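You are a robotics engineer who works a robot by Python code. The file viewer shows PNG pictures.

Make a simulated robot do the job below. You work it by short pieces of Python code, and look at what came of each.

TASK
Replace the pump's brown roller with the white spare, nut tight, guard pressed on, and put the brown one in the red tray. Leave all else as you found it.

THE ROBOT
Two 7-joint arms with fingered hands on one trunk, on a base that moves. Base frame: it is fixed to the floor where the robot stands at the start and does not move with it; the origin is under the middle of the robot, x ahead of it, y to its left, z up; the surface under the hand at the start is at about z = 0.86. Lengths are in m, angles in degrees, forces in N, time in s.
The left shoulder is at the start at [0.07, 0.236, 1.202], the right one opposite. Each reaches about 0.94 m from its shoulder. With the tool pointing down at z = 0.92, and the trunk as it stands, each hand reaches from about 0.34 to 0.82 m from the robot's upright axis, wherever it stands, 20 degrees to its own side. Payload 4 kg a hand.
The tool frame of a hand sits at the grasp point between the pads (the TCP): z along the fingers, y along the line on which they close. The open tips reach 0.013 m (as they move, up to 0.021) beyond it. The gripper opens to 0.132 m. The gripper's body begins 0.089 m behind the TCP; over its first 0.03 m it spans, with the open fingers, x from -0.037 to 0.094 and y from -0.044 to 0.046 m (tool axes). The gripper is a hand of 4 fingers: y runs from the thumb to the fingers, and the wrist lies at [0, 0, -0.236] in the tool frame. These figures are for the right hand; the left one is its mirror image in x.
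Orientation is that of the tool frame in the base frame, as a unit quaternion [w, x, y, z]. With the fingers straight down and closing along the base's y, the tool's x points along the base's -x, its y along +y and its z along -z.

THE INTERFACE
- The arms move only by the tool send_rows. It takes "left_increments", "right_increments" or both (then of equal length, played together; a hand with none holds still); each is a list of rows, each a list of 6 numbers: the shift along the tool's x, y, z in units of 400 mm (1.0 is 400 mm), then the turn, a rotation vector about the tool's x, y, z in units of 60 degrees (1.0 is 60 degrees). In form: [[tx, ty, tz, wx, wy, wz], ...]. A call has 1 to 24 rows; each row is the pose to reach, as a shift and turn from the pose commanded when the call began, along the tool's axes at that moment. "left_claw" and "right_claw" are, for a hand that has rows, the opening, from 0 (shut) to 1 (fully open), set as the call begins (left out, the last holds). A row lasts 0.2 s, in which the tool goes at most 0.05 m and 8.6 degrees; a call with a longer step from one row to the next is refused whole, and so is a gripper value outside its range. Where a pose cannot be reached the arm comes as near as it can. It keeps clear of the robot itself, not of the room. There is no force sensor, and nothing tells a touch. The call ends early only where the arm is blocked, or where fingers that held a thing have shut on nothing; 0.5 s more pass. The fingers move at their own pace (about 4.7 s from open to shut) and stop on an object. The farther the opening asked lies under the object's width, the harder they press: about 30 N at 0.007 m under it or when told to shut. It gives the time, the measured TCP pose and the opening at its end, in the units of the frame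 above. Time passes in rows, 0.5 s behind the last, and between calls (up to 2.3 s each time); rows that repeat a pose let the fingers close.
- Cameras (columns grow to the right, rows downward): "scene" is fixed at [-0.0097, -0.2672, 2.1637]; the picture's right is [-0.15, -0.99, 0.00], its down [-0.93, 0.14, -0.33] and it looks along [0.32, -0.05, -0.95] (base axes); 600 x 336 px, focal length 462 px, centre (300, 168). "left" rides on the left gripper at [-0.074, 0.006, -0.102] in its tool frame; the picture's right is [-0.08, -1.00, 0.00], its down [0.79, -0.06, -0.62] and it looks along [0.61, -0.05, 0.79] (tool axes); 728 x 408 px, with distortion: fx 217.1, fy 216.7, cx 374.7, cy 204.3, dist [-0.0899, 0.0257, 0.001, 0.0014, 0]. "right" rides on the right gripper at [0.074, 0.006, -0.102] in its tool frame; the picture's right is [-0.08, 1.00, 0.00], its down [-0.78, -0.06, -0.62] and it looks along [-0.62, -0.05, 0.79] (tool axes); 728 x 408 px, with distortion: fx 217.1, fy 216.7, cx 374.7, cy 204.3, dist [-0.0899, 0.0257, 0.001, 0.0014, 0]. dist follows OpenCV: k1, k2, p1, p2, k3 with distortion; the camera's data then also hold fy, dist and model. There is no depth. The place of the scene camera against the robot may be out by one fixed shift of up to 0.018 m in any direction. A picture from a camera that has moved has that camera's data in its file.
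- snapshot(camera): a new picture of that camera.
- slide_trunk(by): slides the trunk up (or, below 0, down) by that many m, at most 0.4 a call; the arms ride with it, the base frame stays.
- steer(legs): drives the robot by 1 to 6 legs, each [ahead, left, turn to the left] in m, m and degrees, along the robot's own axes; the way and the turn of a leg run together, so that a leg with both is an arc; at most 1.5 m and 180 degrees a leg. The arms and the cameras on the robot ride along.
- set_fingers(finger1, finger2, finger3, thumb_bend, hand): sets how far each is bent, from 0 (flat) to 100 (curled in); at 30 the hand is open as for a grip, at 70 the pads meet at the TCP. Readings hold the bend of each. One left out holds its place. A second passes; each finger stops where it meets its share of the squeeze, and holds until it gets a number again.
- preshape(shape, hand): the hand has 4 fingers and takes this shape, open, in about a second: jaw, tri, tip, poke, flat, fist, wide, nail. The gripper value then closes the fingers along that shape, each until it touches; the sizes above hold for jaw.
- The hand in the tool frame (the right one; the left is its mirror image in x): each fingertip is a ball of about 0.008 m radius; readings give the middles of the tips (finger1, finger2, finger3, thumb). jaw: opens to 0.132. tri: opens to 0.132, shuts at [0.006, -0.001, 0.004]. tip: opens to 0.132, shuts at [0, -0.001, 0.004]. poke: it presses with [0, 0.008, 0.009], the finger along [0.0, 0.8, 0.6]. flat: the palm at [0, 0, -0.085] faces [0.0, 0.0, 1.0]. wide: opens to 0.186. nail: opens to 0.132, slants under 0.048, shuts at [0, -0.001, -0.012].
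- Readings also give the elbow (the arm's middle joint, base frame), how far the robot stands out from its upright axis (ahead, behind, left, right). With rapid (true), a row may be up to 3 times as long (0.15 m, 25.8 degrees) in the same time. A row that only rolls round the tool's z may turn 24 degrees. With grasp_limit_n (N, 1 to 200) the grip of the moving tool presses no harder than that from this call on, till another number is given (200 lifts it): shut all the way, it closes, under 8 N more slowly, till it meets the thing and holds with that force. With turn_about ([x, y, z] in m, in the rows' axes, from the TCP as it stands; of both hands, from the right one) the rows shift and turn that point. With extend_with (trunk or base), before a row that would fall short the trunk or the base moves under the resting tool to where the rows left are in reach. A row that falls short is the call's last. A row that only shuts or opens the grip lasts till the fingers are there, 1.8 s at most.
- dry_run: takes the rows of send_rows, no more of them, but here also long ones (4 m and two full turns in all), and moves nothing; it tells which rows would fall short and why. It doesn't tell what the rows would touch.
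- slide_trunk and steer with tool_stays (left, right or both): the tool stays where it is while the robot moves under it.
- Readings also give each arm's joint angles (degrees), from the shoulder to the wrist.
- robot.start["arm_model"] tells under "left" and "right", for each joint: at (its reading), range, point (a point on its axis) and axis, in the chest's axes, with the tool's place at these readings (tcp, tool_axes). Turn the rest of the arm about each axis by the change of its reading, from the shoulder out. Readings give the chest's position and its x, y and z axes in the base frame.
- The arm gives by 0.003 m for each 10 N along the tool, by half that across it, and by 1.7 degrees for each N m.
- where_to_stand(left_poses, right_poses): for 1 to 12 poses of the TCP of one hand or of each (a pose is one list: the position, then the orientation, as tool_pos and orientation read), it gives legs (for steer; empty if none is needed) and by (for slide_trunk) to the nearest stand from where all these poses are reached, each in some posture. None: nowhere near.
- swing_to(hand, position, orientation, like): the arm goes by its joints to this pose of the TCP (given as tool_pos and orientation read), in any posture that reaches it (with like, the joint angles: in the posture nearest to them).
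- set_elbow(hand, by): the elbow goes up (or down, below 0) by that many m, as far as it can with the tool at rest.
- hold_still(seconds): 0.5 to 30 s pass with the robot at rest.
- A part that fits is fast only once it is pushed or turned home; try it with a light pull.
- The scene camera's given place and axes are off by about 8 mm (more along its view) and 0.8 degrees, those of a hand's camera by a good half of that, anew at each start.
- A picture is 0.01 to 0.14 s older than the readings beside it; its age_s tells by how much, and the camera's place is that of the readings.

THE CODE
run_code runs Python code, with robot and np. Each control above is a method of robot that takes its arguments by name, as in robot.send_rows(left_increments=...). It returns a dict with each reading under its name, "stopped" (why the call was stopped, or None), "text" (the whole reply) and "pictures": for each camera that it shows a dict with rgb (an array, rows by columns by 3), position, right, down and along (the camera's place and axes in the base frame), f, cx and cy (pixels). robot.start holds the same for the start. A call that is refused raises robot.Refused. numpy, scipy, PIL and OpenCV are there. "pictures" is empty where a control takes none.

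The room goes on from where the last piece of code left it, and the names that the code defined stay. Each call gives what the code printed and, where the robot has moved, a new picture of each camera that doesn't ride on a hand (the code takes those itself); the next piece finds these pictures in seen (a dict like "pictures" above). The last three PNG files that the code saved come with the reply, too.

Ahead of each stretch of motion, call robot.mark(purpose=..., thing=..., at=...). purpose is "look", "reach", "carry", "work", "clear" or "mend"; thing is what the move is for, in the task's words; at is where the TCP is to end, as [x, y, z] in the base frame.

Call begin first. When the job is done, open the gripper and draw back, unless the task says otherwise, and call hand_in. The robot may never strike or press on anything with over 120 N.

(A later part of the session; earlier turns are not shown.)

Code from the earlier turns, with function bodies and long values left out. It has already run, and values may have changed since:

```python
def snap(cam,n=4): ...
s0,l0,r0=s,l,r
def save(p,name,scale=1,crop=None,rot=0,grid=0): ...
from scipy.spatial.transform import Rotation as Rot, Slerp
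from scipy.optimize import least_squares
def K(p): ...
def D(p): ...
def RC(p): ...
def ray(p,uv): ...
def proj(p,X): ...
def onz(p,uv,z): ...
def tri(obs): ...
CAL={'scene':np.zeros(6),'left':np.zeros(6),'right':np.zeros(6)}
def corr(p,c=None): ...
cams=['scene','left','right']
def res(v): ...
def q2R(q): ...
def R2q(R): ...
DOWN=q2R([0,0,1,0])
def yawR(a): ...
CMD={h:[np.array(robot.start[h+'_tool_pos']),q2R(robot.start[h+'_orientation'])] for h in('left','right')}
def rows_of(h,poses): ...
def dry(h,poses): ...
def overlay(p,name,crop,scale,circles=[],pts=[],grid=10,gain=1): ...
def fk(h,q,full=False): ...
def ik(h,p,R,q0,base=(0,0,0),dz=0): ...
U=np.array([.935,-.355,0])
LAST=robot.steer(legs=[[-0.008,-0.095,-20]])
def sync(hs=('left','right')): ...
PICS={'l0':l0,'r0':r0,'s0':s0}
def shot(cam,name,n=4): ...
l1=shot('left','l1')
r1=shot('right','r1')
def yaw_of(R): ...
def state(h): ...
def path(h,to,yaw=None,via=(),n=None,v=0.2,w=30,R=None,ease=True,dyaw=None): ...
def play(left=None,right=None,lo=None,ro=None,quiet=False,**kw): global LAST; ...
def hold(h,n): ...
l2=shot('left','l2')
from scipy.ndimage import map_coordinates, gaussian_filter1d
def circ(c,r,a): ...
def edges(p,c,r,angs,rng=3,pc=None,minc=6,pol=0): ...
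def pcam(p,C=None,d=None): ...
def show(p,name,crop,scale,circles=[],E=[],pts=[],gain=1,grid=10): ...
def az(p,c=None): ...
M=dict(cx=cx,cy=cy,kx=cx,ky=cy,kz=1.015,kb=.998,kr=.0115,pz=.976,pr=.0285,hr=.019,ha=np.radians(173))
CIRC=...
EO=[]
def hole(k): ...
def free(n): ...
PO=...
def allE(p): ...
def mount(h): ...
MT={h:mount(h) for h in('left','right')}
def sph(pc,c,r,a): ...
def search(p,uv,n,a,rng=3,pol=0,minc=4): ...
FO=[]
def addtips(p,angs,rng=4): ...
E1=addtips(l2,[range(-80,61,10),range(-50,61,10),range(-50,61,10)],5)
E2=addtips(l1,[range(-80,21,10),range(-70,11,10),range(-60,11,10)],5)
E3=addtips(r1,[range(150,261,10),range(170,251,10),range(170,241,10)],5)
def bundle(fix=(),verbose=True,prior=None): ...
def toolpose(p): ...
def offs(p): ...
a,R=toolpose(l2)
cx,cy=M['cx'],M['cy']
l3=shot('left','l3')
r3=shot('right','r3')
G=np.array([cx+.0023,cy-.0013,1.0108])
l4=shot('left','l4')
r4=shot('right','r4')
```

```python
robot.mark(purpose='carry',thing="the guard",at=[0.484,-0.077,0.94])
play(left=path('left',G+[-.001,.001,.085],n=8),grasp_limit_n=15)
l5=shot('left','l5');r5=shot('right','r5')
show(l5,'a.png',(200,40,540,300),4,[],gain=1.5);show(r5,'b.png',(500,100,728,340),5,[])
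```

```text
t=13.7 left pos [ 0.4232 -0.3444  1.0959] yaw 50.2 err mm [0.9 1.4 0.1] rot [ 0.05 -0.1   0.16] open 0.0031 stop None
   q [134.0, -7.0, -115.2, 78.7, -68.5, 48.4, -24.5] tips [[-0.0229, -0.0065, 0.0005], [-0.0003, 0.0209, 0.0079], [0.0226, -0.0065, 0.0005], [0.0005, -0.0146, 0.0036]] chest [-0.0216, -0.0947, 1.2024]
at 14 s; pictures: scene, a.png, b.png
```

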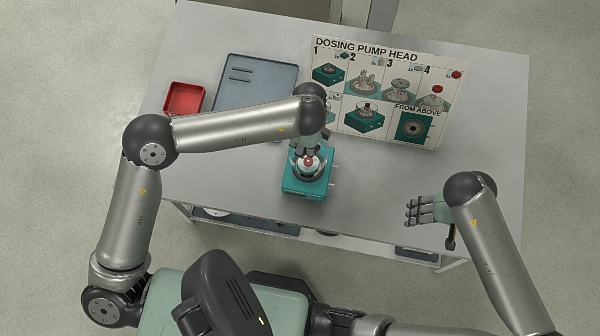

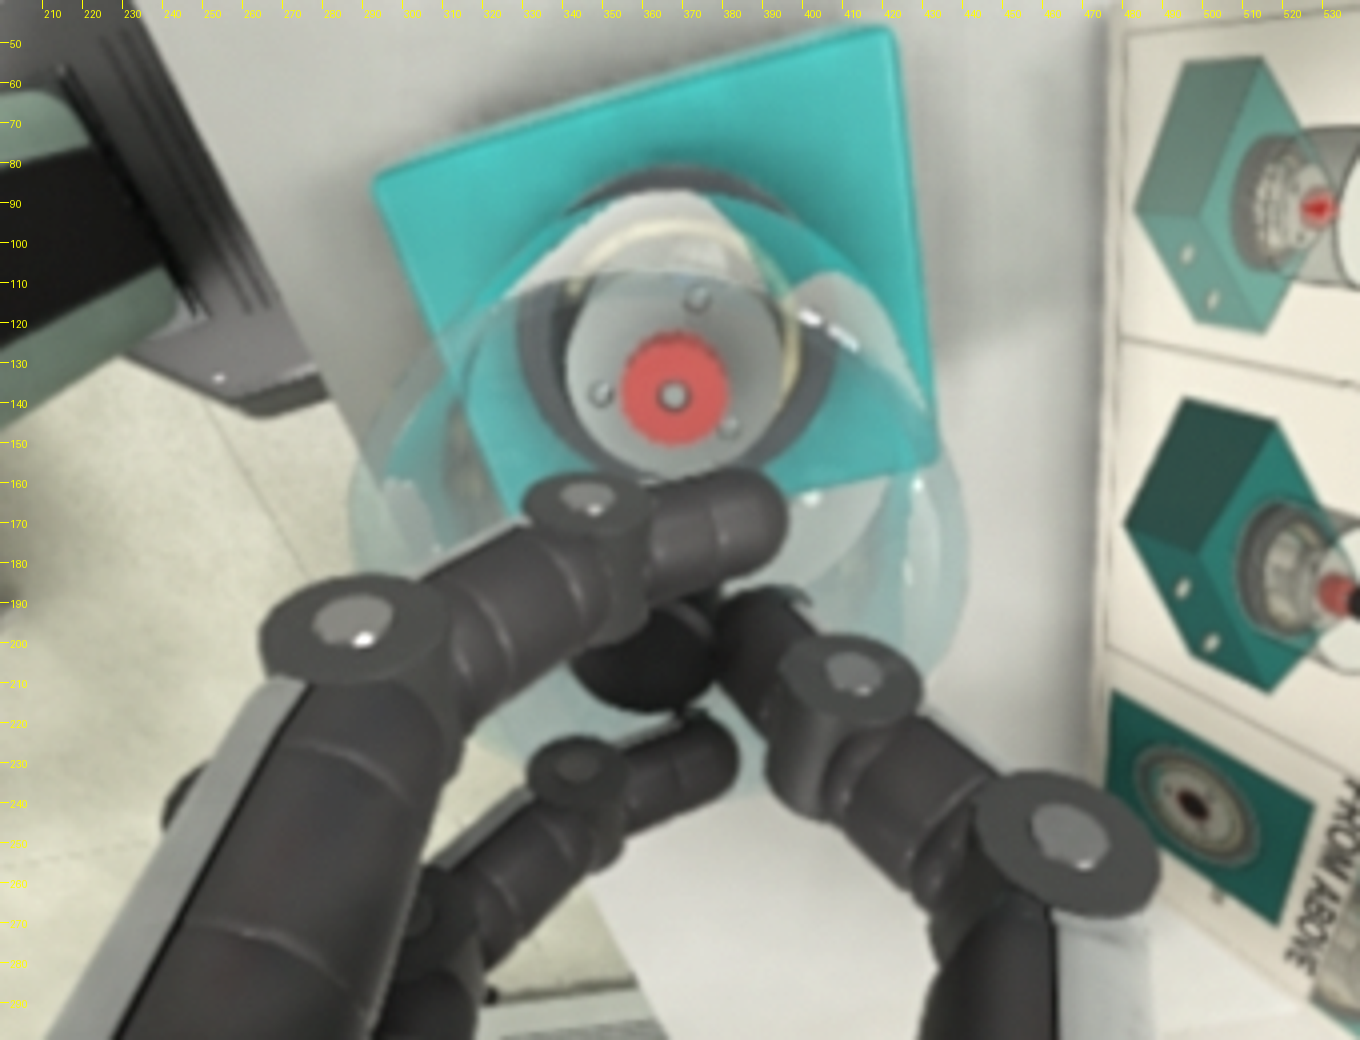

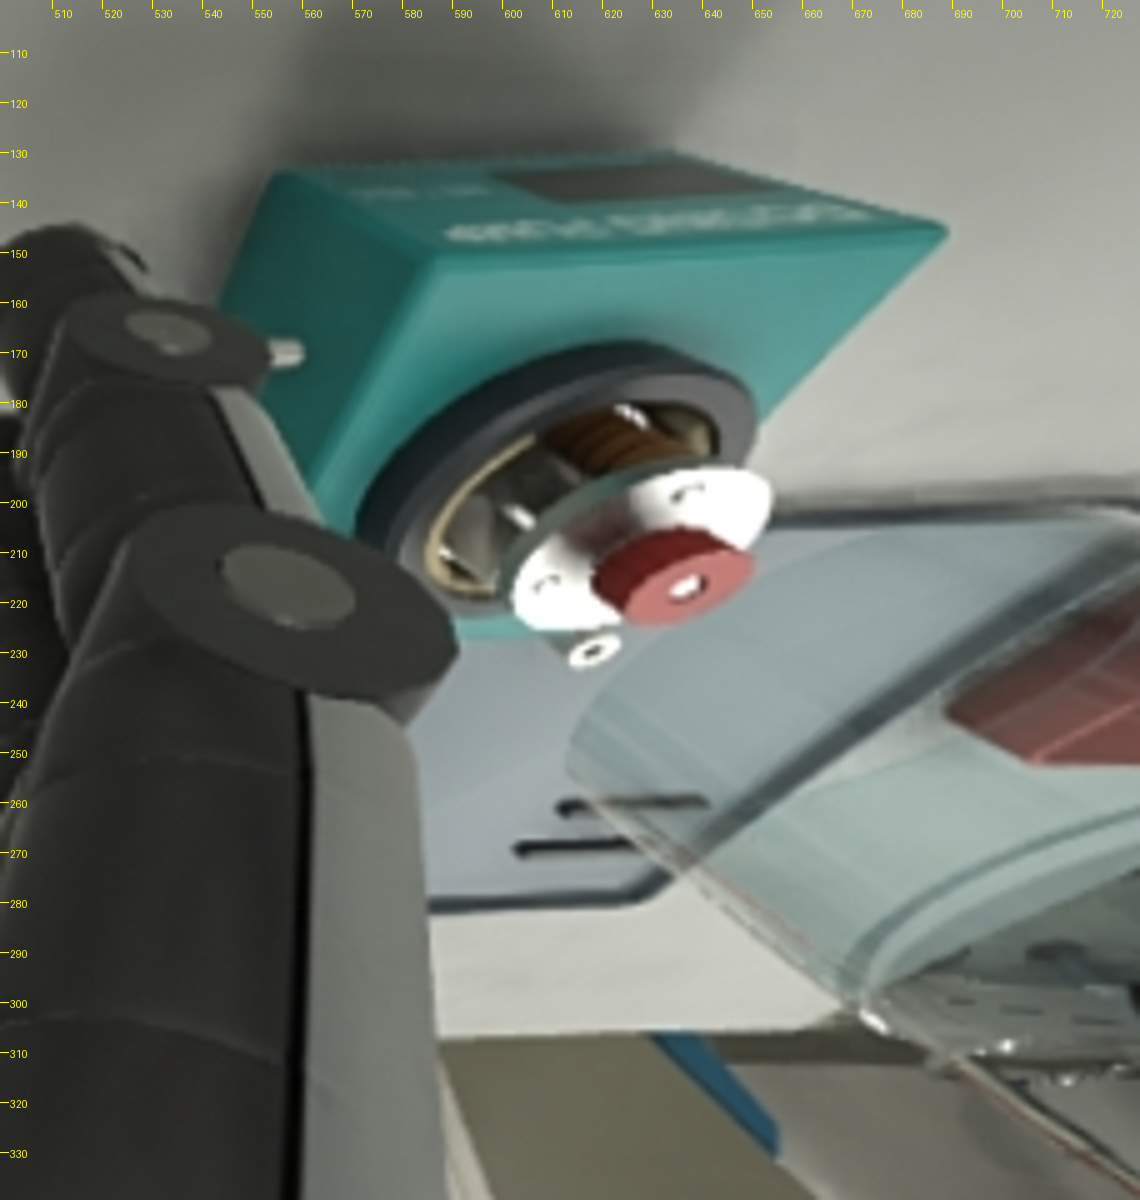

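```python
def T(*obs): 
    X,e=tri([(pcam(p),uv) for p,uv in obs]); print(X,e); return X
T((r5,(554.3,133.3)),(r0,(408.7,68.5)));T((r5,(634.5,129.5)),(l0,(476,162)))
T((r5,(689.5,145)),(r0,(517,112)),(l5,(292.5,84.5)),(l1,(362.5,137)));T((r0,(377,187.3)),(l0,(600,142)),(l1,(467.5,41)))
def fitcirc(p,c,r,angs,free='xyz',pc=None,rng=3,pol=0,it=2,minc=5):
    pc=pc or pcam(p); v=np.r_[c,r].astype(float); idx=['xyzr'.index(k) for k in free]
    for j in range(it):
        E=edges(p,v[:3],v[3],angs,rng if j==0 else min(rng,2),pc,minc,pol); A=lambda i:np.array([e[i] for e in E])
        def f(x):
            w=v.copy();w[idx]=x; return np.sum((proj(pc,circ(w[:3],w[3],A(0)))-A(1))*A(2),1)
        s=least_squares(f,v[idx],x_scale=.001,loss='cauchy',f_scale=.4); v[idx]=s.x
    print(p['name'],'circle',np.round(v,5),'n',len(E),'mad',np.round(np.median(np.abs(s.fun)),2)); return v,E
mtl=corr(MT['left'])
v,E=fitcirc(l3,[0,.003,-.002],.0116,range(-60,61,10),'yz',mtl,rng=4,pol=1)
v,E=fitcirc(l5,[0,.003,.001],.0116,range(-60,61,10),'yz',mtl,rng=4,pol=1)
v,E5=fitcirc(l5,[cx,cy,.984],.0135,range(0,360,10),'xyr')
v,E6=fitcirc(r5,[cx,cy,.984],.0135,range(0,360,10),'zr')
```

```text
[ 0.3287 -0.3788  0.8672] [array([ 0.1, -0.1]), array([-0.1,  0.1])]
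[ 0.3748 -0.2597  0.8661] [array([-0.3,  0.3]), array([-0.2,  0.1])]
[ 0.375  -0.2594  0.9314] [array([ 0.1, -0.4]), array([-0.2,  0.7]), array([-1.2, -0.4]), array([ 0.6, -0.4])]
[ 0.4672 -0.4309  0.9325] [array([-0.2,  0.2]), array([-0.1, -0. ]), array([-0.2,  0.3])]
l3 circle [ 0.      0.0026 -0.0033  0.0116] n 13 mad 0.08
l5 circle [ 0.      0.0035 -0.0014  0.0116] n 12 mad 0.07
l5 circle [ 0.4209 -0.3455  0.984   0.0143] n 35 mad 0.37
r5 circle [ 0.421  -0.3455  0.9876  0.0137] n 34 mad 0.16
at 14 s; pictures: none, as the robot has not moved
```

```python
GS=np.array([0.484,-0.077,0.9415])
robot.mark(purpose='carry',thing="the guard",at=list(GS))
t=path('left',GS+[0,0,.012],50,via=[[.47,-.15,1.10],GS+[0,0,.09]],n=12)
t+=[(GS+[0,0,z],yawR(50)) for z in(.006,.002,0)]
print(dry('left',t))
play(left=t)
l6=shot('left','l6');r6=shot('right','r6')
v,E=fitcirc(l6,[0,.003,-.001],.0116,range(-60,61,10),'yz',mtl,rng=4,pol=1)
show(l6,'a.png',(0,0,728,408),2,[],gain=1.3,grid=50);show(r6,'b.png',(500,100,728,340),5,[])
```

```text
every row is in reach
left fingertips at the last pose, as now bent (base frame): [[0.504, -0.062, 0.939], [0.467, -0.062, 0.933], [0.473, -0.097, 0.939], [0.495, -0.085, 0.936]]
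t=16.8 left pos [ 0.4835 -0.0751  0.9416] yaw 50.2 err mm [-0.5  1.9  0.1] rot [ 0.05 -0.1   0.16] open 0.0022 stop None
   q [125.2, 35.8, -126.0, 118.2, -64.8, 17.9, -32.2] tips [[-0.0226, -0.006, 0.0024], [0.0, 0.0192, 0.0066], [0.0226, -0.0065, 0.0005], [0.0005, -0.0146, 0.0036]] chest [-0.0214, -0.0945, 1.1997]
l6 circle [ 0.      0.0029 -0.0011  0.0116] n 13 mad 0.1
at 17 s; pictures: scene, a.png, b.png
```

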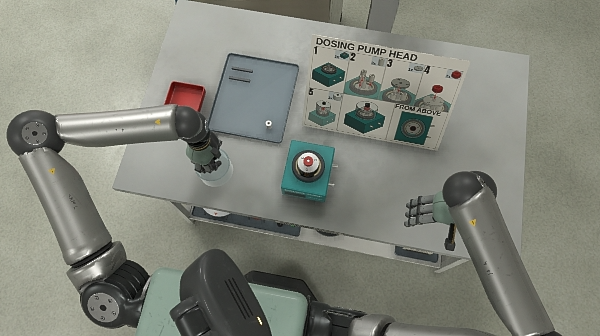

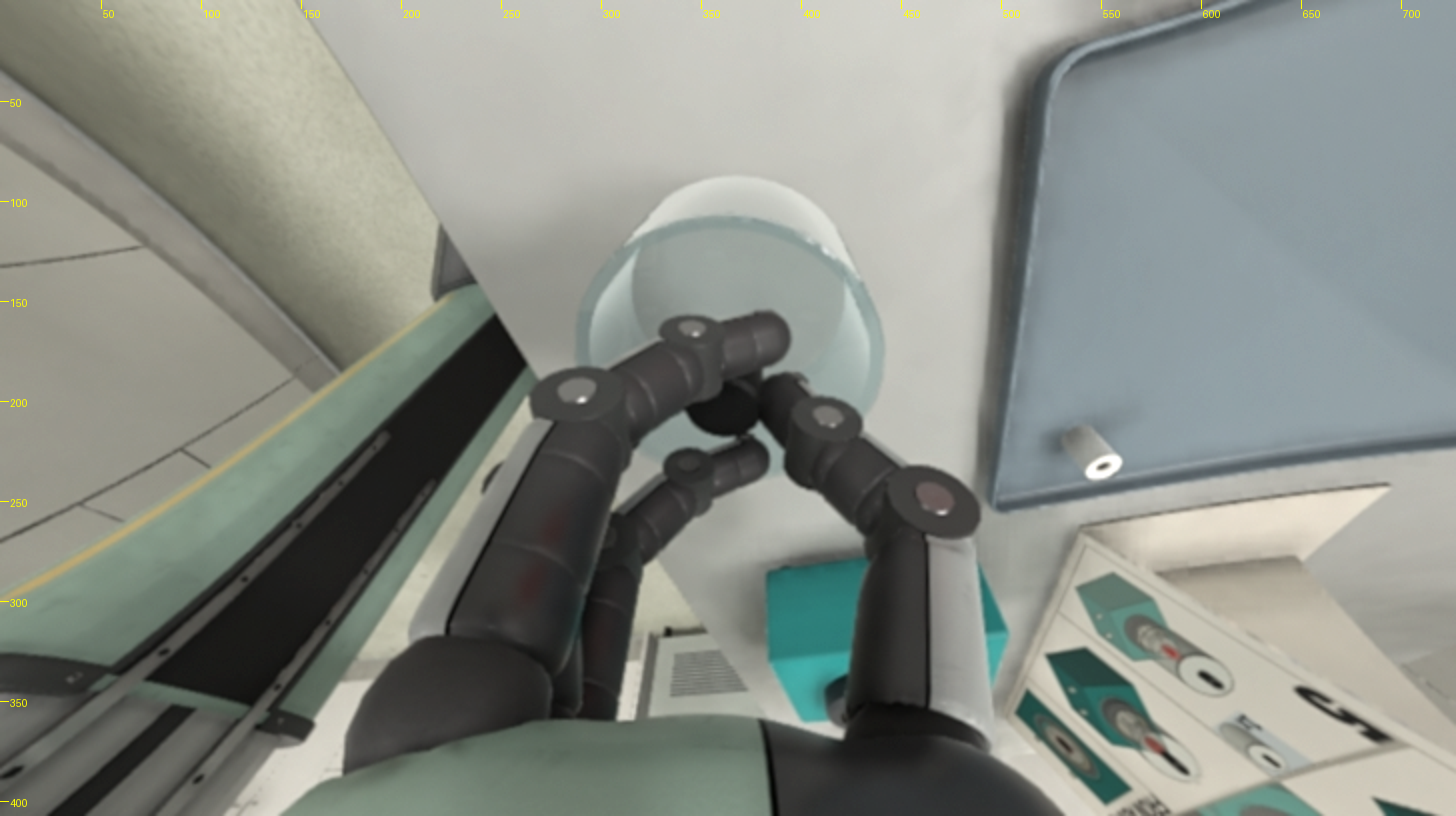

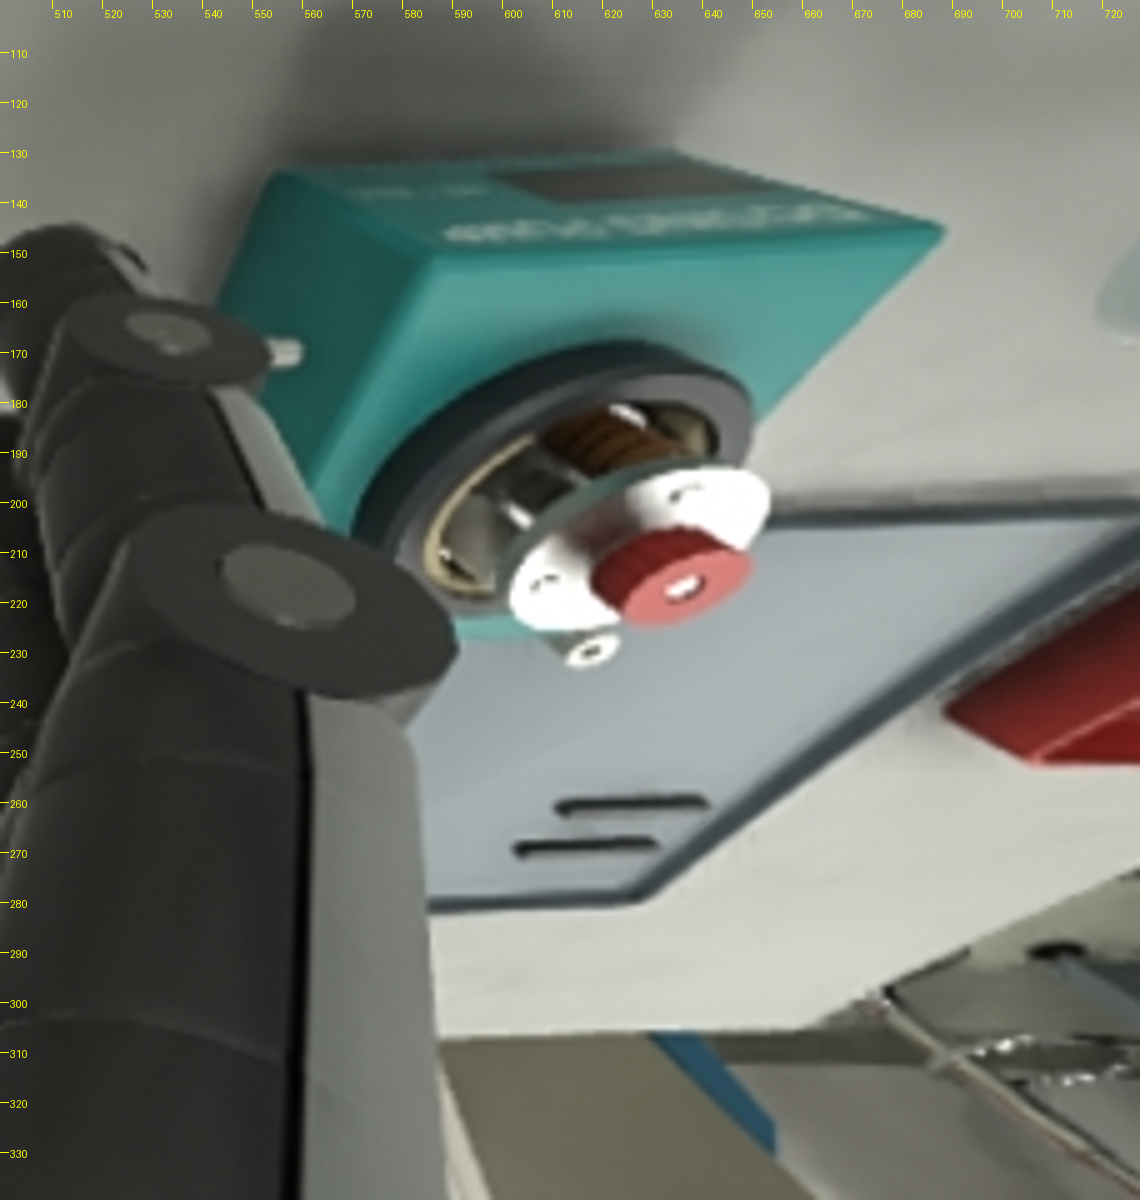

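```python
LW=np.array([0.47,-0.10,1.03])
robot.mark(purpose='clear',thing="the guard",at=list(LW))
play(left=hold('left',1),lo=0.045)
l7=shot('left','l7')
v,E=fitcirc(l7,[0,.003,-.001],.0116,range(-80,81,10),'xyz',mtl,rng=4,pol=1)
show(l7,'a.png',(250,90,500,290),5,[],E,gain=1.3)
assert LAST['left_opening']>.035
play(left=path('left',LW,72,via=[GS+[0,0,.05]],n=7))
l8=shot('left','l8')
show(l8,'b.png',(0,0,728,408),2,[],gain=1.3,grid=50)
base=(-.0225,-.0955,-20)
q0=np.array(LAST['right_joint angles'])
for tgt in([.30,-.52,1.12],[.27,-.55,1.13]):
    q1,e=ik('right',tgt,DOWN,[130,40,-115,100,-65,35,0],base); print(q1,e)
    q1=np.r_[q1,0]
    for a in np.linspace(0,1,7):
        p,R=fk('right',q0+(q1-q0)*a); Rb=Rot.from_euler('z',-20,degrees=True)
        print(Rb.apply(p)+[base[0],base[1],1.2017],Rb.apply(R[:,2]),yaw_of(Rb*Rot.from_matrix(R)))
```

```text
t=18.7 left pos [ 0.4827 -0.0752  0.9404] yaw 50.2 err mm [-1.3  1.8 -1.1] rot [ 0.05 -0.1   0.16] open 0.0468 stop None
   q [125.1, 35.9, -126.0, 118.2, -64.7, 17.8, -32.3] tips [[-0.0215, 0.0305, 0.0047], [-0.0001, 0.0332, 0.0048], [0.0236, 0.0299, 0.0051], [0.0008, -0.0331, 0.0028]] chest [-0.0217, -0.0946, 1.1997]
l7 circle [0.0001 0.0032 0.0017 0.0116] n 17 mad 0.06
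t=20.6 left pos [ 0.4701 -0.0988  1.0295] yaw 72.2 err mm [ 0.1  1.2 -0.5] rot [ 0.07 -0.09  0.18] open 0.046 stop None
   q [132.4, 33.4, -118.1, 116.7, -72.0, 29.3, -8.5] tips [[-0.0215, 0.0305, 0.0047], [0.0003, 0.0314, 0.0052], [0.0236, 0.0299, 0.0051], [0.0008, -0.0331, 0.0028]] chest [-0.0217, -0.0947, 1.1998]
[ 155.   42. -137.  114.  -77.   42.] 0.0
[ 0.1802 -0.6204  1.0961] [ 0.0023 -0.0015 -1.    ] -19.994345806434602
[ 0.1656 -0.6206  1.0631] [ 0.1877  0.2426 -0.9518] -21.535028436467268
[ 0.2055 -0.5715  1.0323] [ 0.2753  0.4769 -0.8347] -9.906727363530436
[ 0.2601 -0.4999  1.0299] [ 0.2072  0.6154 -0.7605] 11.078722390253363
[ 0.2941 -0.4448  1.0429] [ 0.0651  0.5799 -0.8121] 29.378859003081548
[ 0.3061 -0.4461  1.0629] [-0.0219  0.3512 -0.936 ] 37.840416290272145
[ 0.2982 -0.5159  1.1159] [-0.0147  0.0039 -0.9999] 36.97901743206064
[ 161.   46. -142.  114.  -81.   42.] 0.0
[ 0.1802 -0.6204  1.0961] [ 0.0023 -0.0015 -1.    ] -19.994345806434602
[ 0.1598 -0.6242  1.0651] [ 0.1823  0.2314 -0.9556] -22.499288365511777
[ 0.1951 -0.5792  1.0334] [ 0.2704  0.4595 -0.846 ] -12.023135389423889
[ 0.2473 -0.514   1.0296] [ 0.2078  0.5926 -0.7783] 7.586460711055182
[ 0.2804 -0.4681  1.0435] [ 0.0746  0.5524 -0.8302] 24.68311862185631
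[ 0.2898 -0.4784  1.0692] [-0.0061  0.3265 -0.9452] 31.971271257340444
[ 0.2713 -0.551   1.1295] [-0.0023 -0.0001 -1.    ] 29.500151988325495
at 21 s; pictures: scene, a.png, b.png
```

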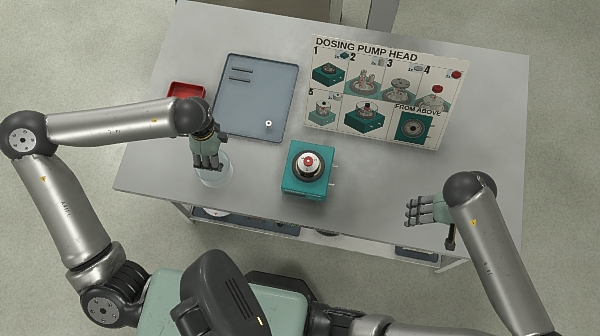

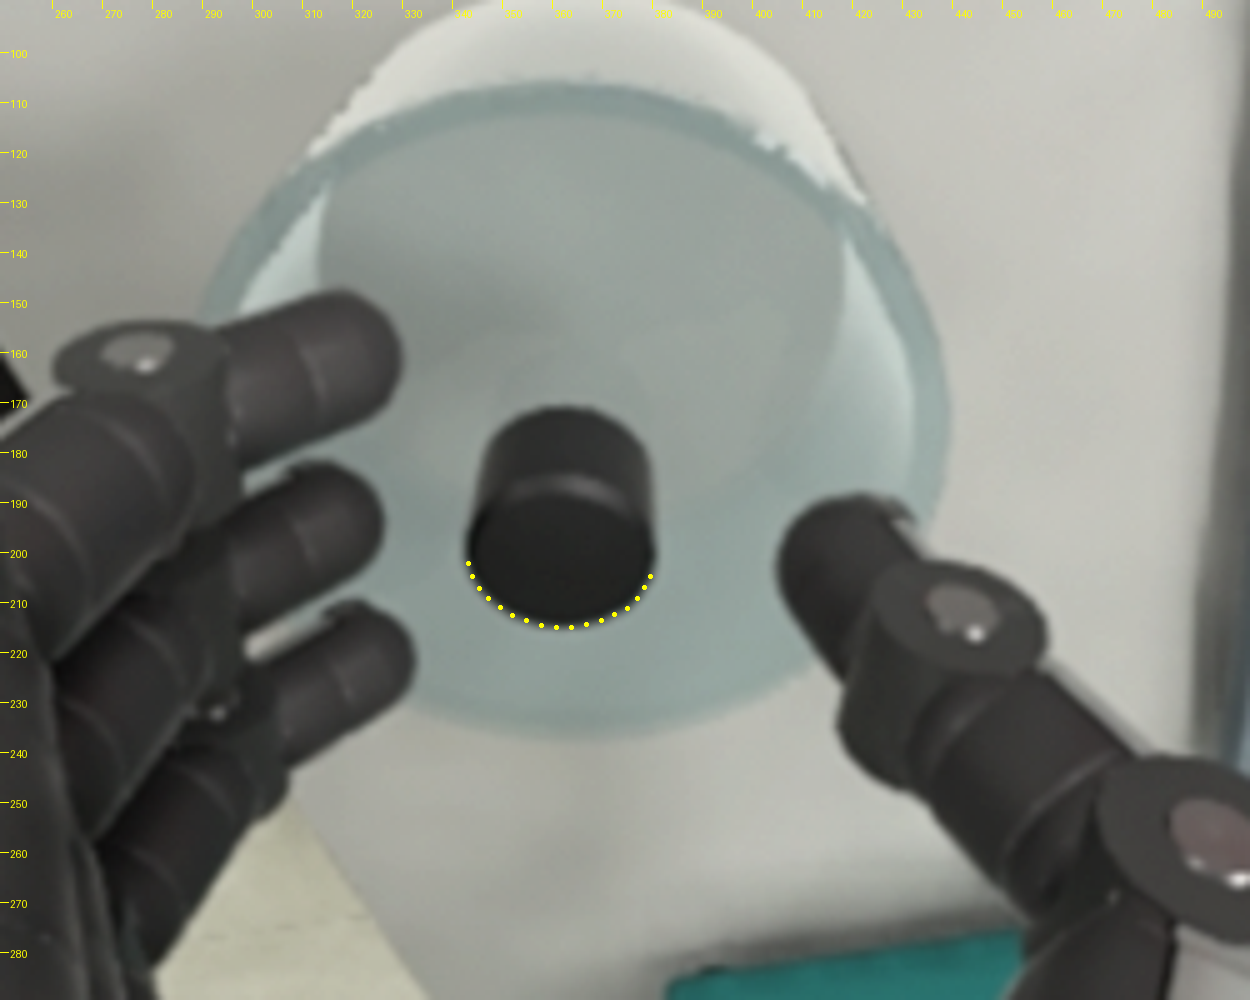

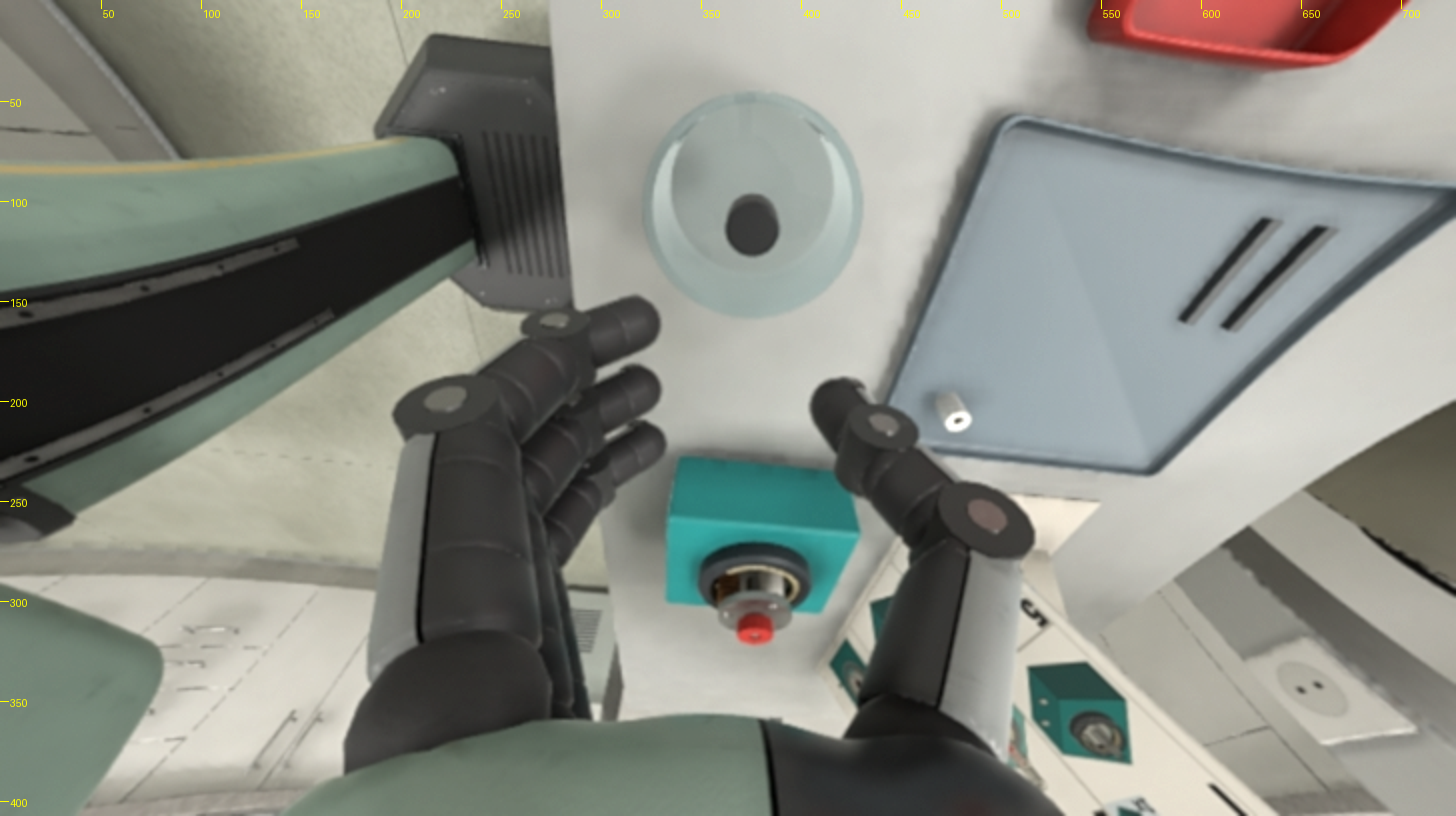

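```python
robot.mark(purpose='reach',thing="the nut",at=[cx,cy,0.986])
tg=np.array([.31,-.51,1.115])
LAST=robot.swing_to(hand='right',position=list(map(float,tg)),orientation=list(map(float,R2q(yawR(-70)))),like=[153,40,-135,112,-76,42,108])
CMD['right']=[tg,yawR(-70)]
print(LAST['text']);state('right');state('left')
r7=shot('right','r7');show(r7,'a.png',(0,0,728,408),2,[CIRC['plate'](M)],grid=50)
```

```text
t: 27.5
left_tool_pos: [0.4688, -0.0976, 1.0305]
left_orientation: [0.001, -0.589, 0.808, 0.0]
left_opening: 0.046
left_shape: jaw
left_bend: [57.0, 56.0, 57.0, 56.0]
left_fingertips: [[-0.0215, 0.0305, 0.0047], [0.0003, 0.0314, 0.0052], [0.0236, 0.0299, 0.0051], [0.0008, -0.0331, 0.0028]]
left_joint angles: [132.4, 33.6, -118.1, 116.9, -71.9, 29.2, -8.6]
left_elbow: [0.4014, 0.183, 1.396]
right_tool_pos: [0.3096, -0.51, 1.1155]
right_orientation: [-0.002, 0.575, 0.818, 0.0]
right_opening: 0.1319
right_shape: jaw
right_bend: [30.0, 30.0, 30.0, 30.0]
right_fingertips: [[0.0234, 0.0744, 0.0056], [-0.0005, 0.0735, 0.0046], [-0.0234, 0.0743, 0.0046], [-0.0003, -0.0753, 0.004]]
right_joint angles: [153.2, 42.0, -133.9, 113.6, -78.0, 40.9, 108.4]
right_elbow: [0.0206, -0.5896, 1.4329]
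trunk travel left (down, up): [-0.681, 0.259]
robot x, y, heading: [-0.0231, -0.0919, -19.7]
stands out: [0.54, 0.288, 0.482, 0.534]
chest position: [-0.0211, -0.0943, 1.2002]
chest axes: [[0.9398, -0.3418, -0.0031], [0.3418, 0.9398, 0.0004], [0.0028, -0.0014, 1.0]]
t=27.5 right pos [ 0.3096 -0.51    1.1155] yaw -70.2 err mm [-0.4  0.   0.5] rot [ 0.13  0.19 -0.21] open 0.1319 stop None
   q [153.2, 42.0, -133.9, 113.6, -78.0, 40.9, 108.4] tips [[0.0234, 0.0744, 0.0056], [-0.0005, 0.0735, 0.0046], [-0.0234, 0.0743, 0.0046], [-0.0003, -0.0753, 0.004]] chest [-0.0211, -0.0943, 1.2002]
t=27.5 left pos [ 0.4688 -0.0976  1.0305] yaw 72.2 err mm [-1.2  2.4  0.5] rot [ 0.07 -0.09  0.18] open 0.046 stop None
   q [132.4, 33.6, -118.1, 116.9, -71.9, 29.2, -8.6] tips [[-0.0215, 0.0305, 0.0047], [0.0003, 0.0314, 0.0052], [0.0236, 0.0299, 0.0051], [0.0008, -0.0331, 0.0028]] chest [-0.0211, -0.0943, 1.2002]
at 27 s; pictures: scene, a.png
```

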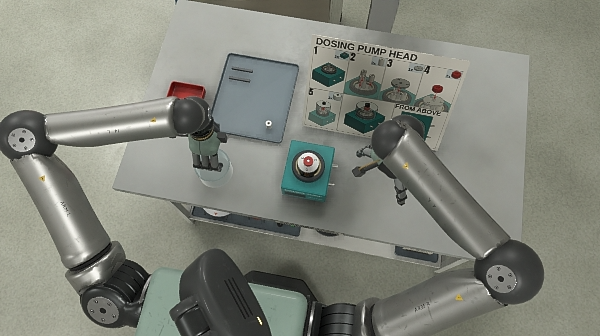

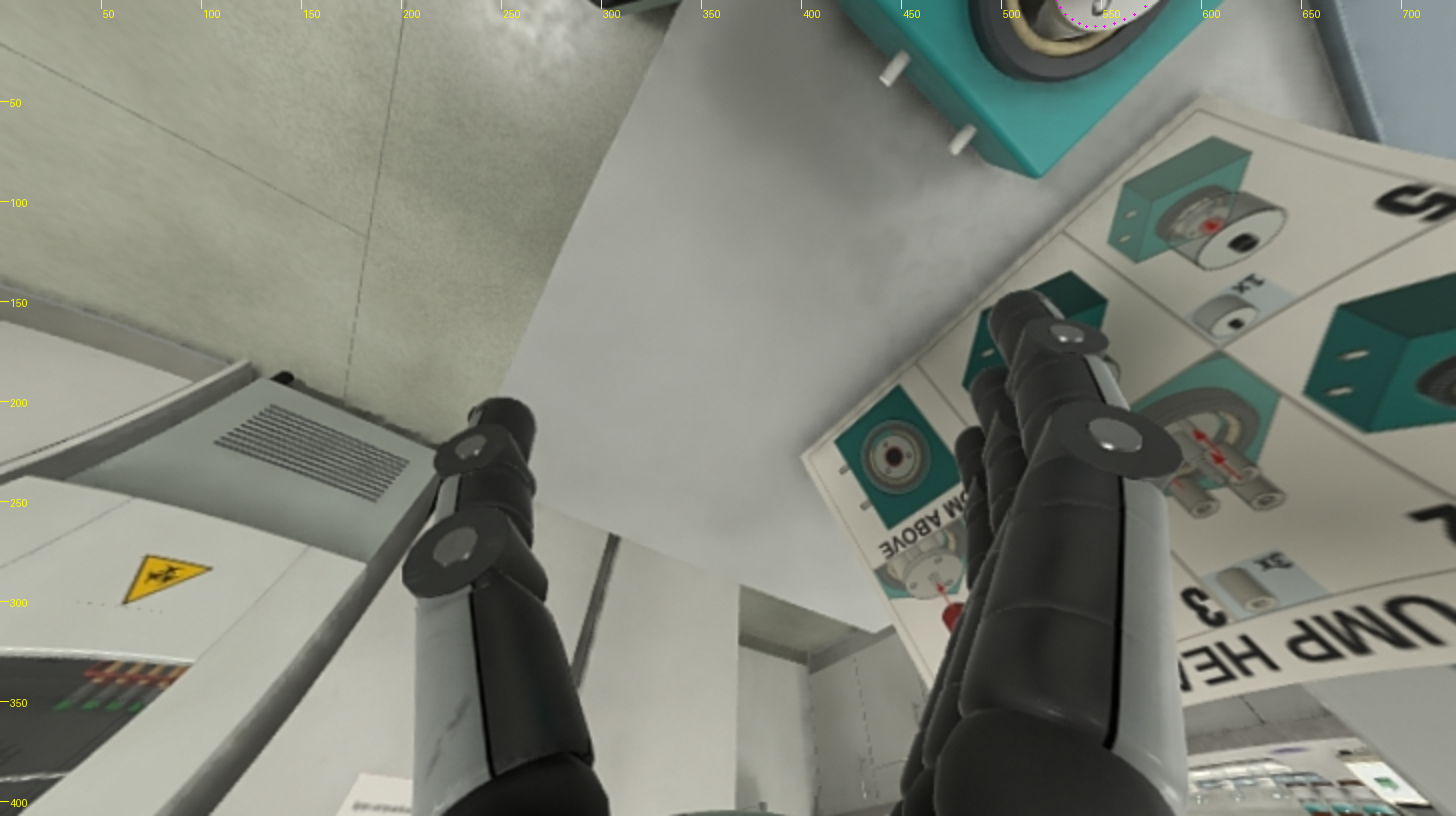

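```python
a=T((r7,(601,47)),(s0,(302,125)));b=T((r7,(401,227)),(s0,(438,151)));c=T((r0,(407,400)),(s0,(312,34)))
print(a@U,b@U,c@U,'pump u',np.array([cx,cy,0])@U)
LAST=robot.preshape(shape='tip',hand='right');state('right')
t=path('right',[cx,cy,1.02],-100,via=[[cx-.01,cy-.015,1.08]],n=14)
print(dry('right',t))
play(right=t,ro=0.044)
r8=shot('right','r8');l9=shot('left','l9')
M.update(nz=.9876,nr=.0137)
CIRC['nut']=lambda m:((m['cx'],m['cy'],m['nz']),m['nr'])
CS=lambda *k:[CIRC[a](M) for a in k]
show(r8,'a.png',(280,80,480,260),6,CS('plate','nut'));show(l9,'b.png',(300,220,460,370),7,CS('plate','nut'));save(r8,'c.png',2)
```

```text
[ 0.5812 -0.3551  0.8692] [array([-0. , -0.5]), array([ 0.1, -0.1])]
[ 0.4377 -0.7508  0.855 ] [array([-0.1, -0. ]), array([-0. , -0.1])]
[ 0.7216 -0.4048  1.1267] [array([ 0.7, -0.2]), array([ 0.4, -0.1])]
0.6694919497661166 0.6757726949378045 0.8183955227403577 pump u 0.516283910486928
t=28.4 right pos [ 0.3097 -0.5101  1.1154] yaw -70.2 err mm [-0.3 -0.1  0.4] rot [ 0.13  0.19 -0.21] open 0.132 stop None
   q [153.2, 42.0, -133.9, 113.6, -78.0, 40.9, 108.4] tips [[0.0228, 0.101, -0.0112], [-0.0005, 0.0735, 0.0046], [-0.0234, 0.1017, -0.0119], [-0.0003, -0.0758, 0.0046]] chest [-0.021, -0.0943, 1.2002]
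every row is in reach
right fingertips at the last pose, as now bent (base frame): [[0.524, -0.34, 1.031], [0.494, -0.358, 1.015], [0.517, -0.386, 1.032], [0.346, -0.332, 1.016]]
t=32.1 right pos [ 0.4199 -0.3454  1.0209] yaw -99.8 err mm [-1.1  0.1  0.9] rot [-0.07  0.09  0.18] open 0.0431 stop None
   q [129.3, 19.3, -119.1, 104.4, -66.6, 32.0, 162.2] tips [[0.0231, 0.1029, -0.0123], [0.0007, 0.0294, 0.0049], [-0.0225, 0.1011, -0.0109], [-0.0008, -0.0318, 0.0047]] chest [-0.0211, -0.093, 1.2007]
at 32 s; pictures: scene, a.png, b.png, c.png
```

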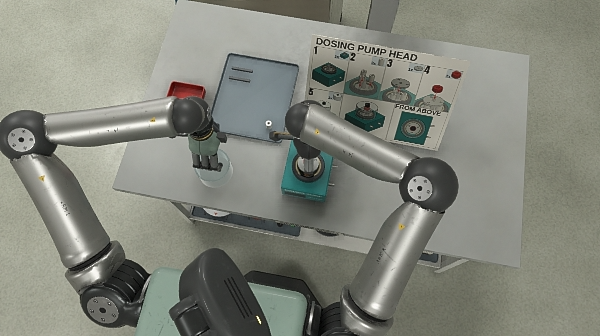

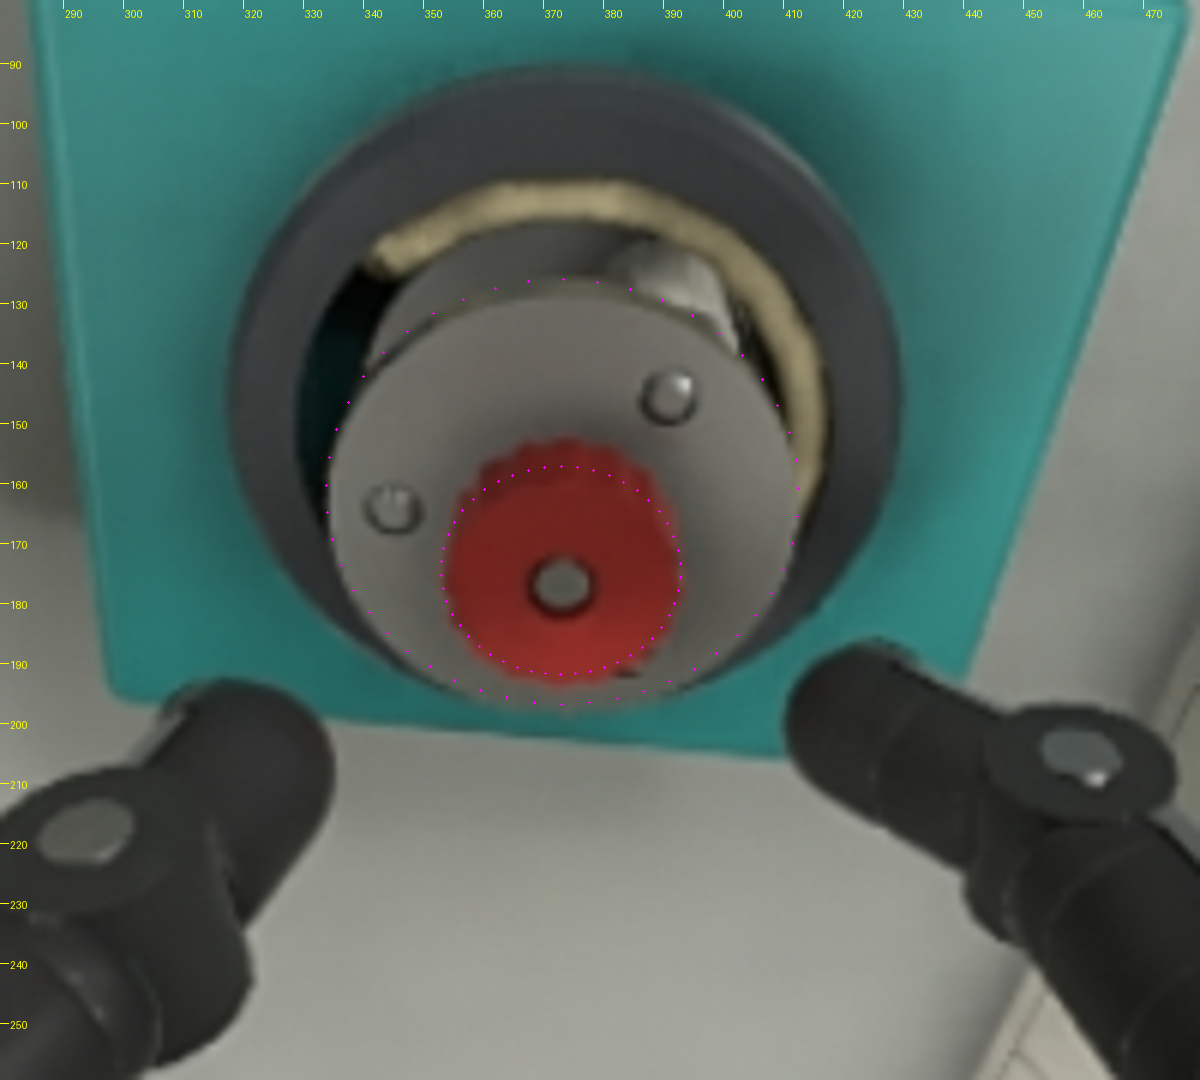

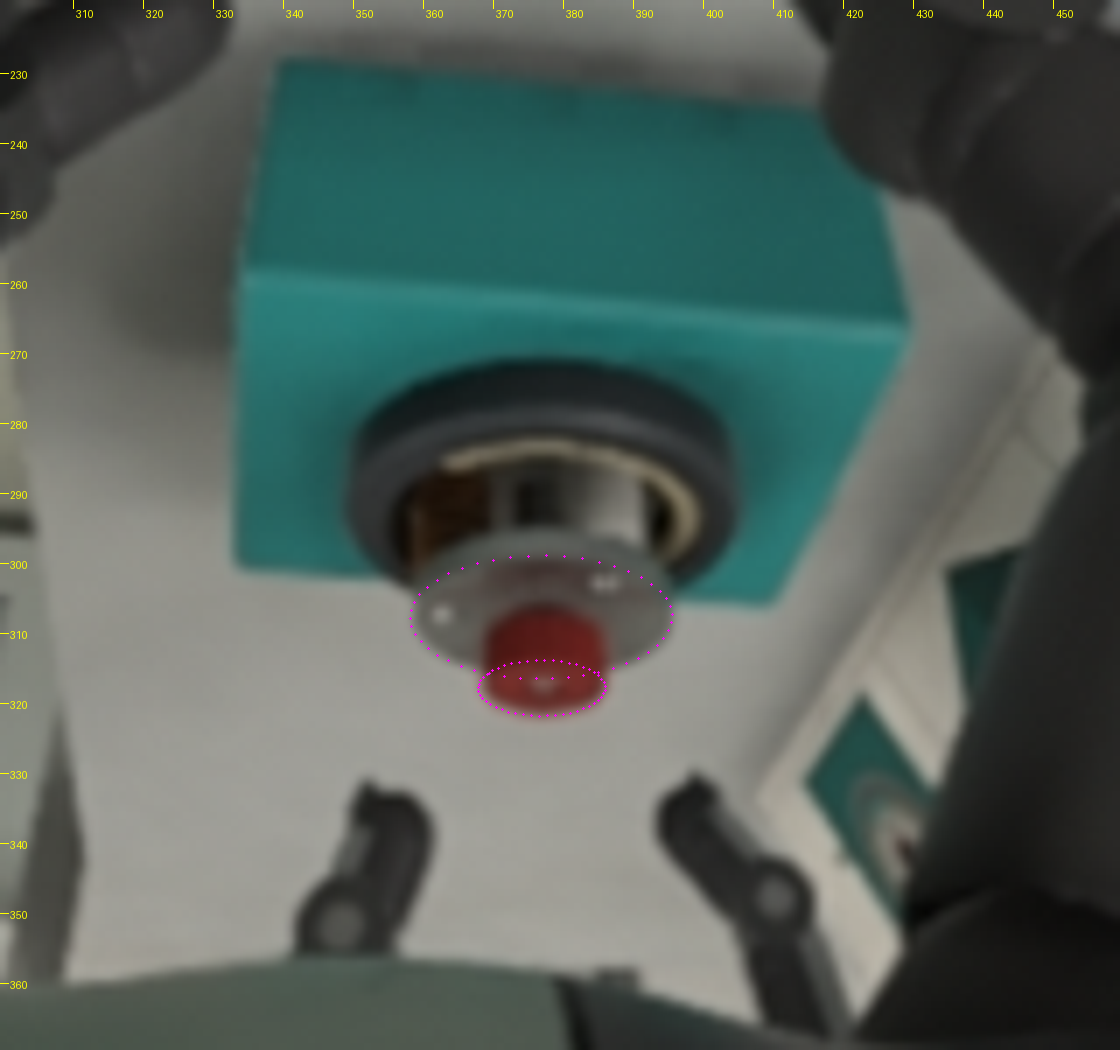

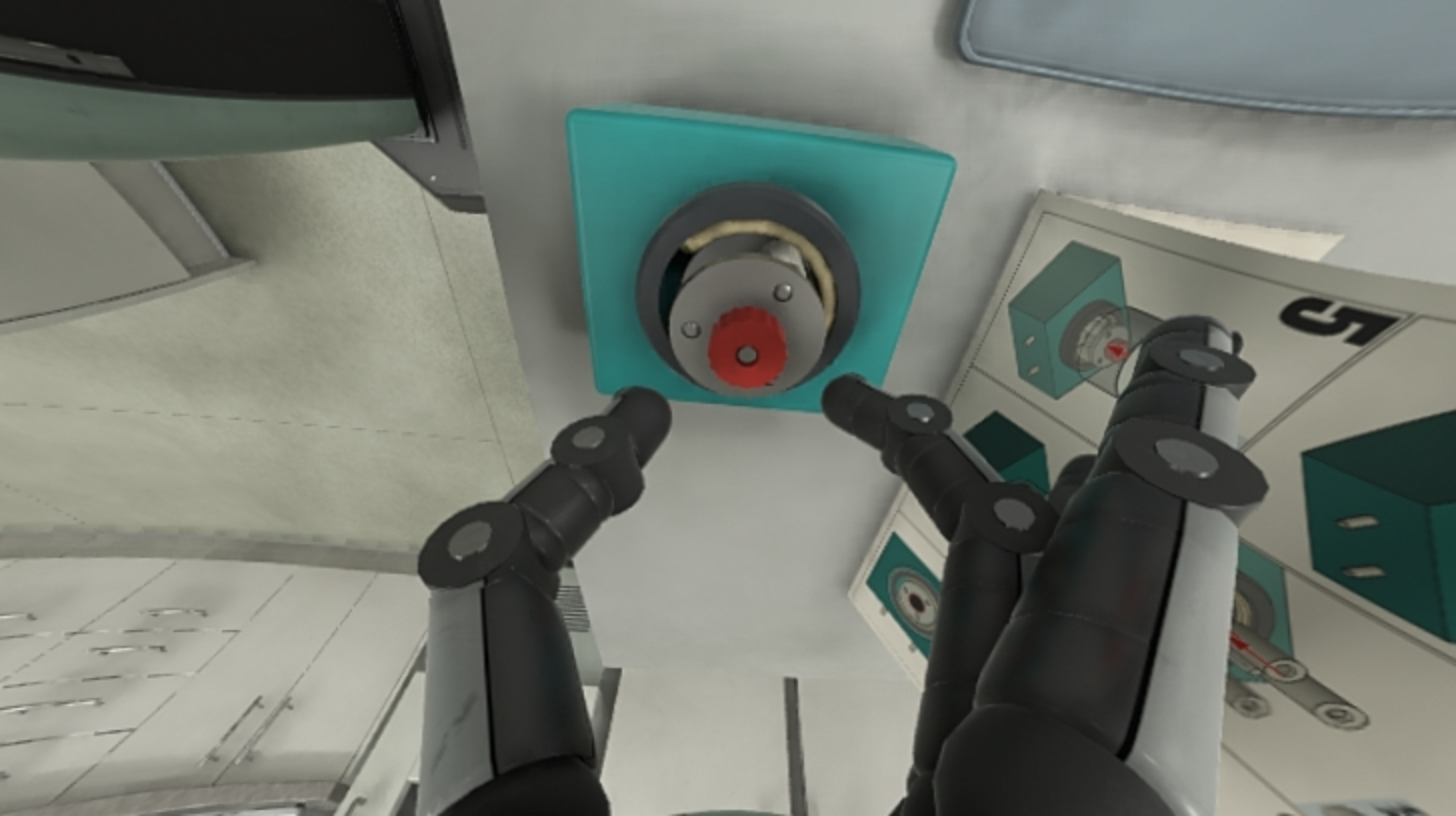

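```python
v,E=fitcirc(r8,[cx,cy,.947],.047,az(r8)+np.r_[-130:131:10],'xyzr',rng=5,pol=1)
M.update(rz=.9455,rr=.0475,tz=.9325)
CIRC['ring']=lambda m:((m['cx'],m['cy'],m['rz']),m['rr'])
CIRC['ringb']=lambda m:((m['cx'],m['cy'],m['tz']),m['rr'])
def add(p,k,rel,rng=3,pol=0):
    E=edges(p,*CIRC[k](M),az(p)+np.array(rel),rng,pcam(p),4,pol); EO.append((p,k,E))
add(r8,'plate',np.r_[70:291:10],pol=0);add(r8,'nut',np.r_[80:281:10]);add(r8,'ring',np.r_[70:141:8,-140:-69:8],rng=4);add(r8,'ringb',np.r_[-30:31:8],rng=4)
add(l9,'plate',np.r_[90:141:8,-140:-89:8]);add(l9,'nut',np.r_[90:271:15]);add(l9,'ringb',np.r_[-70:71:10]);add(l9,'ring',np.r_[95:131:8,-130:-94:8])
add(r5,'plate',np.r_[-130:131:12],pol=-1);add(r5,'nut',np.r_[90:271:15]);add(r5,'ringb',np.r_[-70:71:10])
add(l5,'nut',np.r_[80:281:15])
PO+=[(r8,hole(0),(345.2,164.3),.4),(r8,hole(2),(391,145.8),.4),(r8,lambda m:np.array([m['cx'],m['cy'],m['nz']]),(373,177.3),.4),(l6,free('sp'),(551.5,233),.6),(l8,free('sp'),(478.7,210),.6)]
addtips(r8,[None,range(130,251,10),None])
bundle()
show(r8,'a.png',(280,80,480,260),6,CS('plate','nut','ring','ringb'),allE(r8));show(l9,'b.png',(320,250,440,350),9,CS('plate','nut','ring','ringb'),allE(l9))
print(offs(r8),offs(l9),offs(l5))
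```

```text
r8 circle [-0.1765 -2.4102 -3.7726  1.357 ] n 22 mad 0.15
r0 knobtop 14 -0.04 0.19 | r0 knobbot 13 -0.18 1.11 | r0 plate 25 0.12 0.17 | l0 knobtop 15 0.15 0.12 | l0 knobbot 15 0.24 0.13 | l1 knobtop 15 -0.01 0.14 | l1 knobbot 14 -0.71 1.18 | l1 plate 14 -0.41 1.14 | r1 knobtop 14 -0.23 0.47 | r1 knobbot 15 -0.14 0.62 | r1 plate 22 0.01 0.81 | l2 knobtop 15 0.11 0.23 | l2 knobbot 15 0.09 1.6 | l2 plate 12 0.0 0.11 | r8 plate 19 0.09 0.96 | r8 nut 20 -0.04 0.3 | r8 ring 17 -0.01 0.26 | r8 ringb 8 -0.0 0.18 | l9 plate 14 0.04 0.11 | l9 nut 13 0.12 0.14 | l9 ringb 15 0.05 0.11 | l9 ring 9 0.09 0.48 | r5 plate 19 -0.1 0.15 | r5 nut 9 -0.07 0.11 | r5 ringb 14 0.0 0.09 | l5 nut 14 -0.02 0.9 | left tip 15 0.09 0.13 | left tip 12 -0.02 0.12 | left tip 12 0.12 0.11 | left tip 11 -0.19 0.07 | left tip 9 0.06 0.09 | left tip 8 0.1 0.13 | right tip 12 -0.18 0.25 | right tip 9 0.02 0.12 | right tip 8 -0.04 0.13 | right tip 13 0.13 0.15 | 
cost 65.63174495412784 {'cx': (0.421, 0.0004), 'cy': (-0.3459, 0.0004), 'kx': (0.4209, 0.0004), 'ky': (-0.3458, 0.0004), 'kz': (1.0135, 0.0006), 'kb': (0.9963, 0.0006), 'kr': (0.0115, 0.0001), 'pz': (0.9728, 0.0006), 'pr': (0.0292, 0.0001), 'hr': (0.021, 0.0002), 'ha': (2.7729, 0.0082), 'spx': (0.5965, 0.0007), 'spy': (-0.2537, 0.0007), 'spz': (0.8894, 0.001), 'fr': (0.0077, 0.0002), 'nz': (0.9876, 0.0006), 'nr': (0.0135, 0.0002), 'rz': (0.9478, 0.001), 'rr': (0.0469, 0.0003), 'tz': (0.9354, 0.0006)}
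scene [-0.004  -0.0039 -0.0007] [ 0.274  -0.2053  0.2827]
left [ 0.005  -0.0016 -0.0063] [ 0.0725  0.1597 -0.2798]
right [ 0.0025 -0.0051  0.0022] [ 0.1971 -0.2639  0.1561]
(array([-0. , -1.6,  0.4]), array([ 0.1 ,  0.11, -0.06])) (array([-0.3,  2.7,  0.1]), array([-0.09, -0.02,  0.2 ])) (array([ 0.7, -0.3, -0.4]), array([-0.14, -0.08,  0.32]))
at 32 s; pictures: a.png, b.png
```

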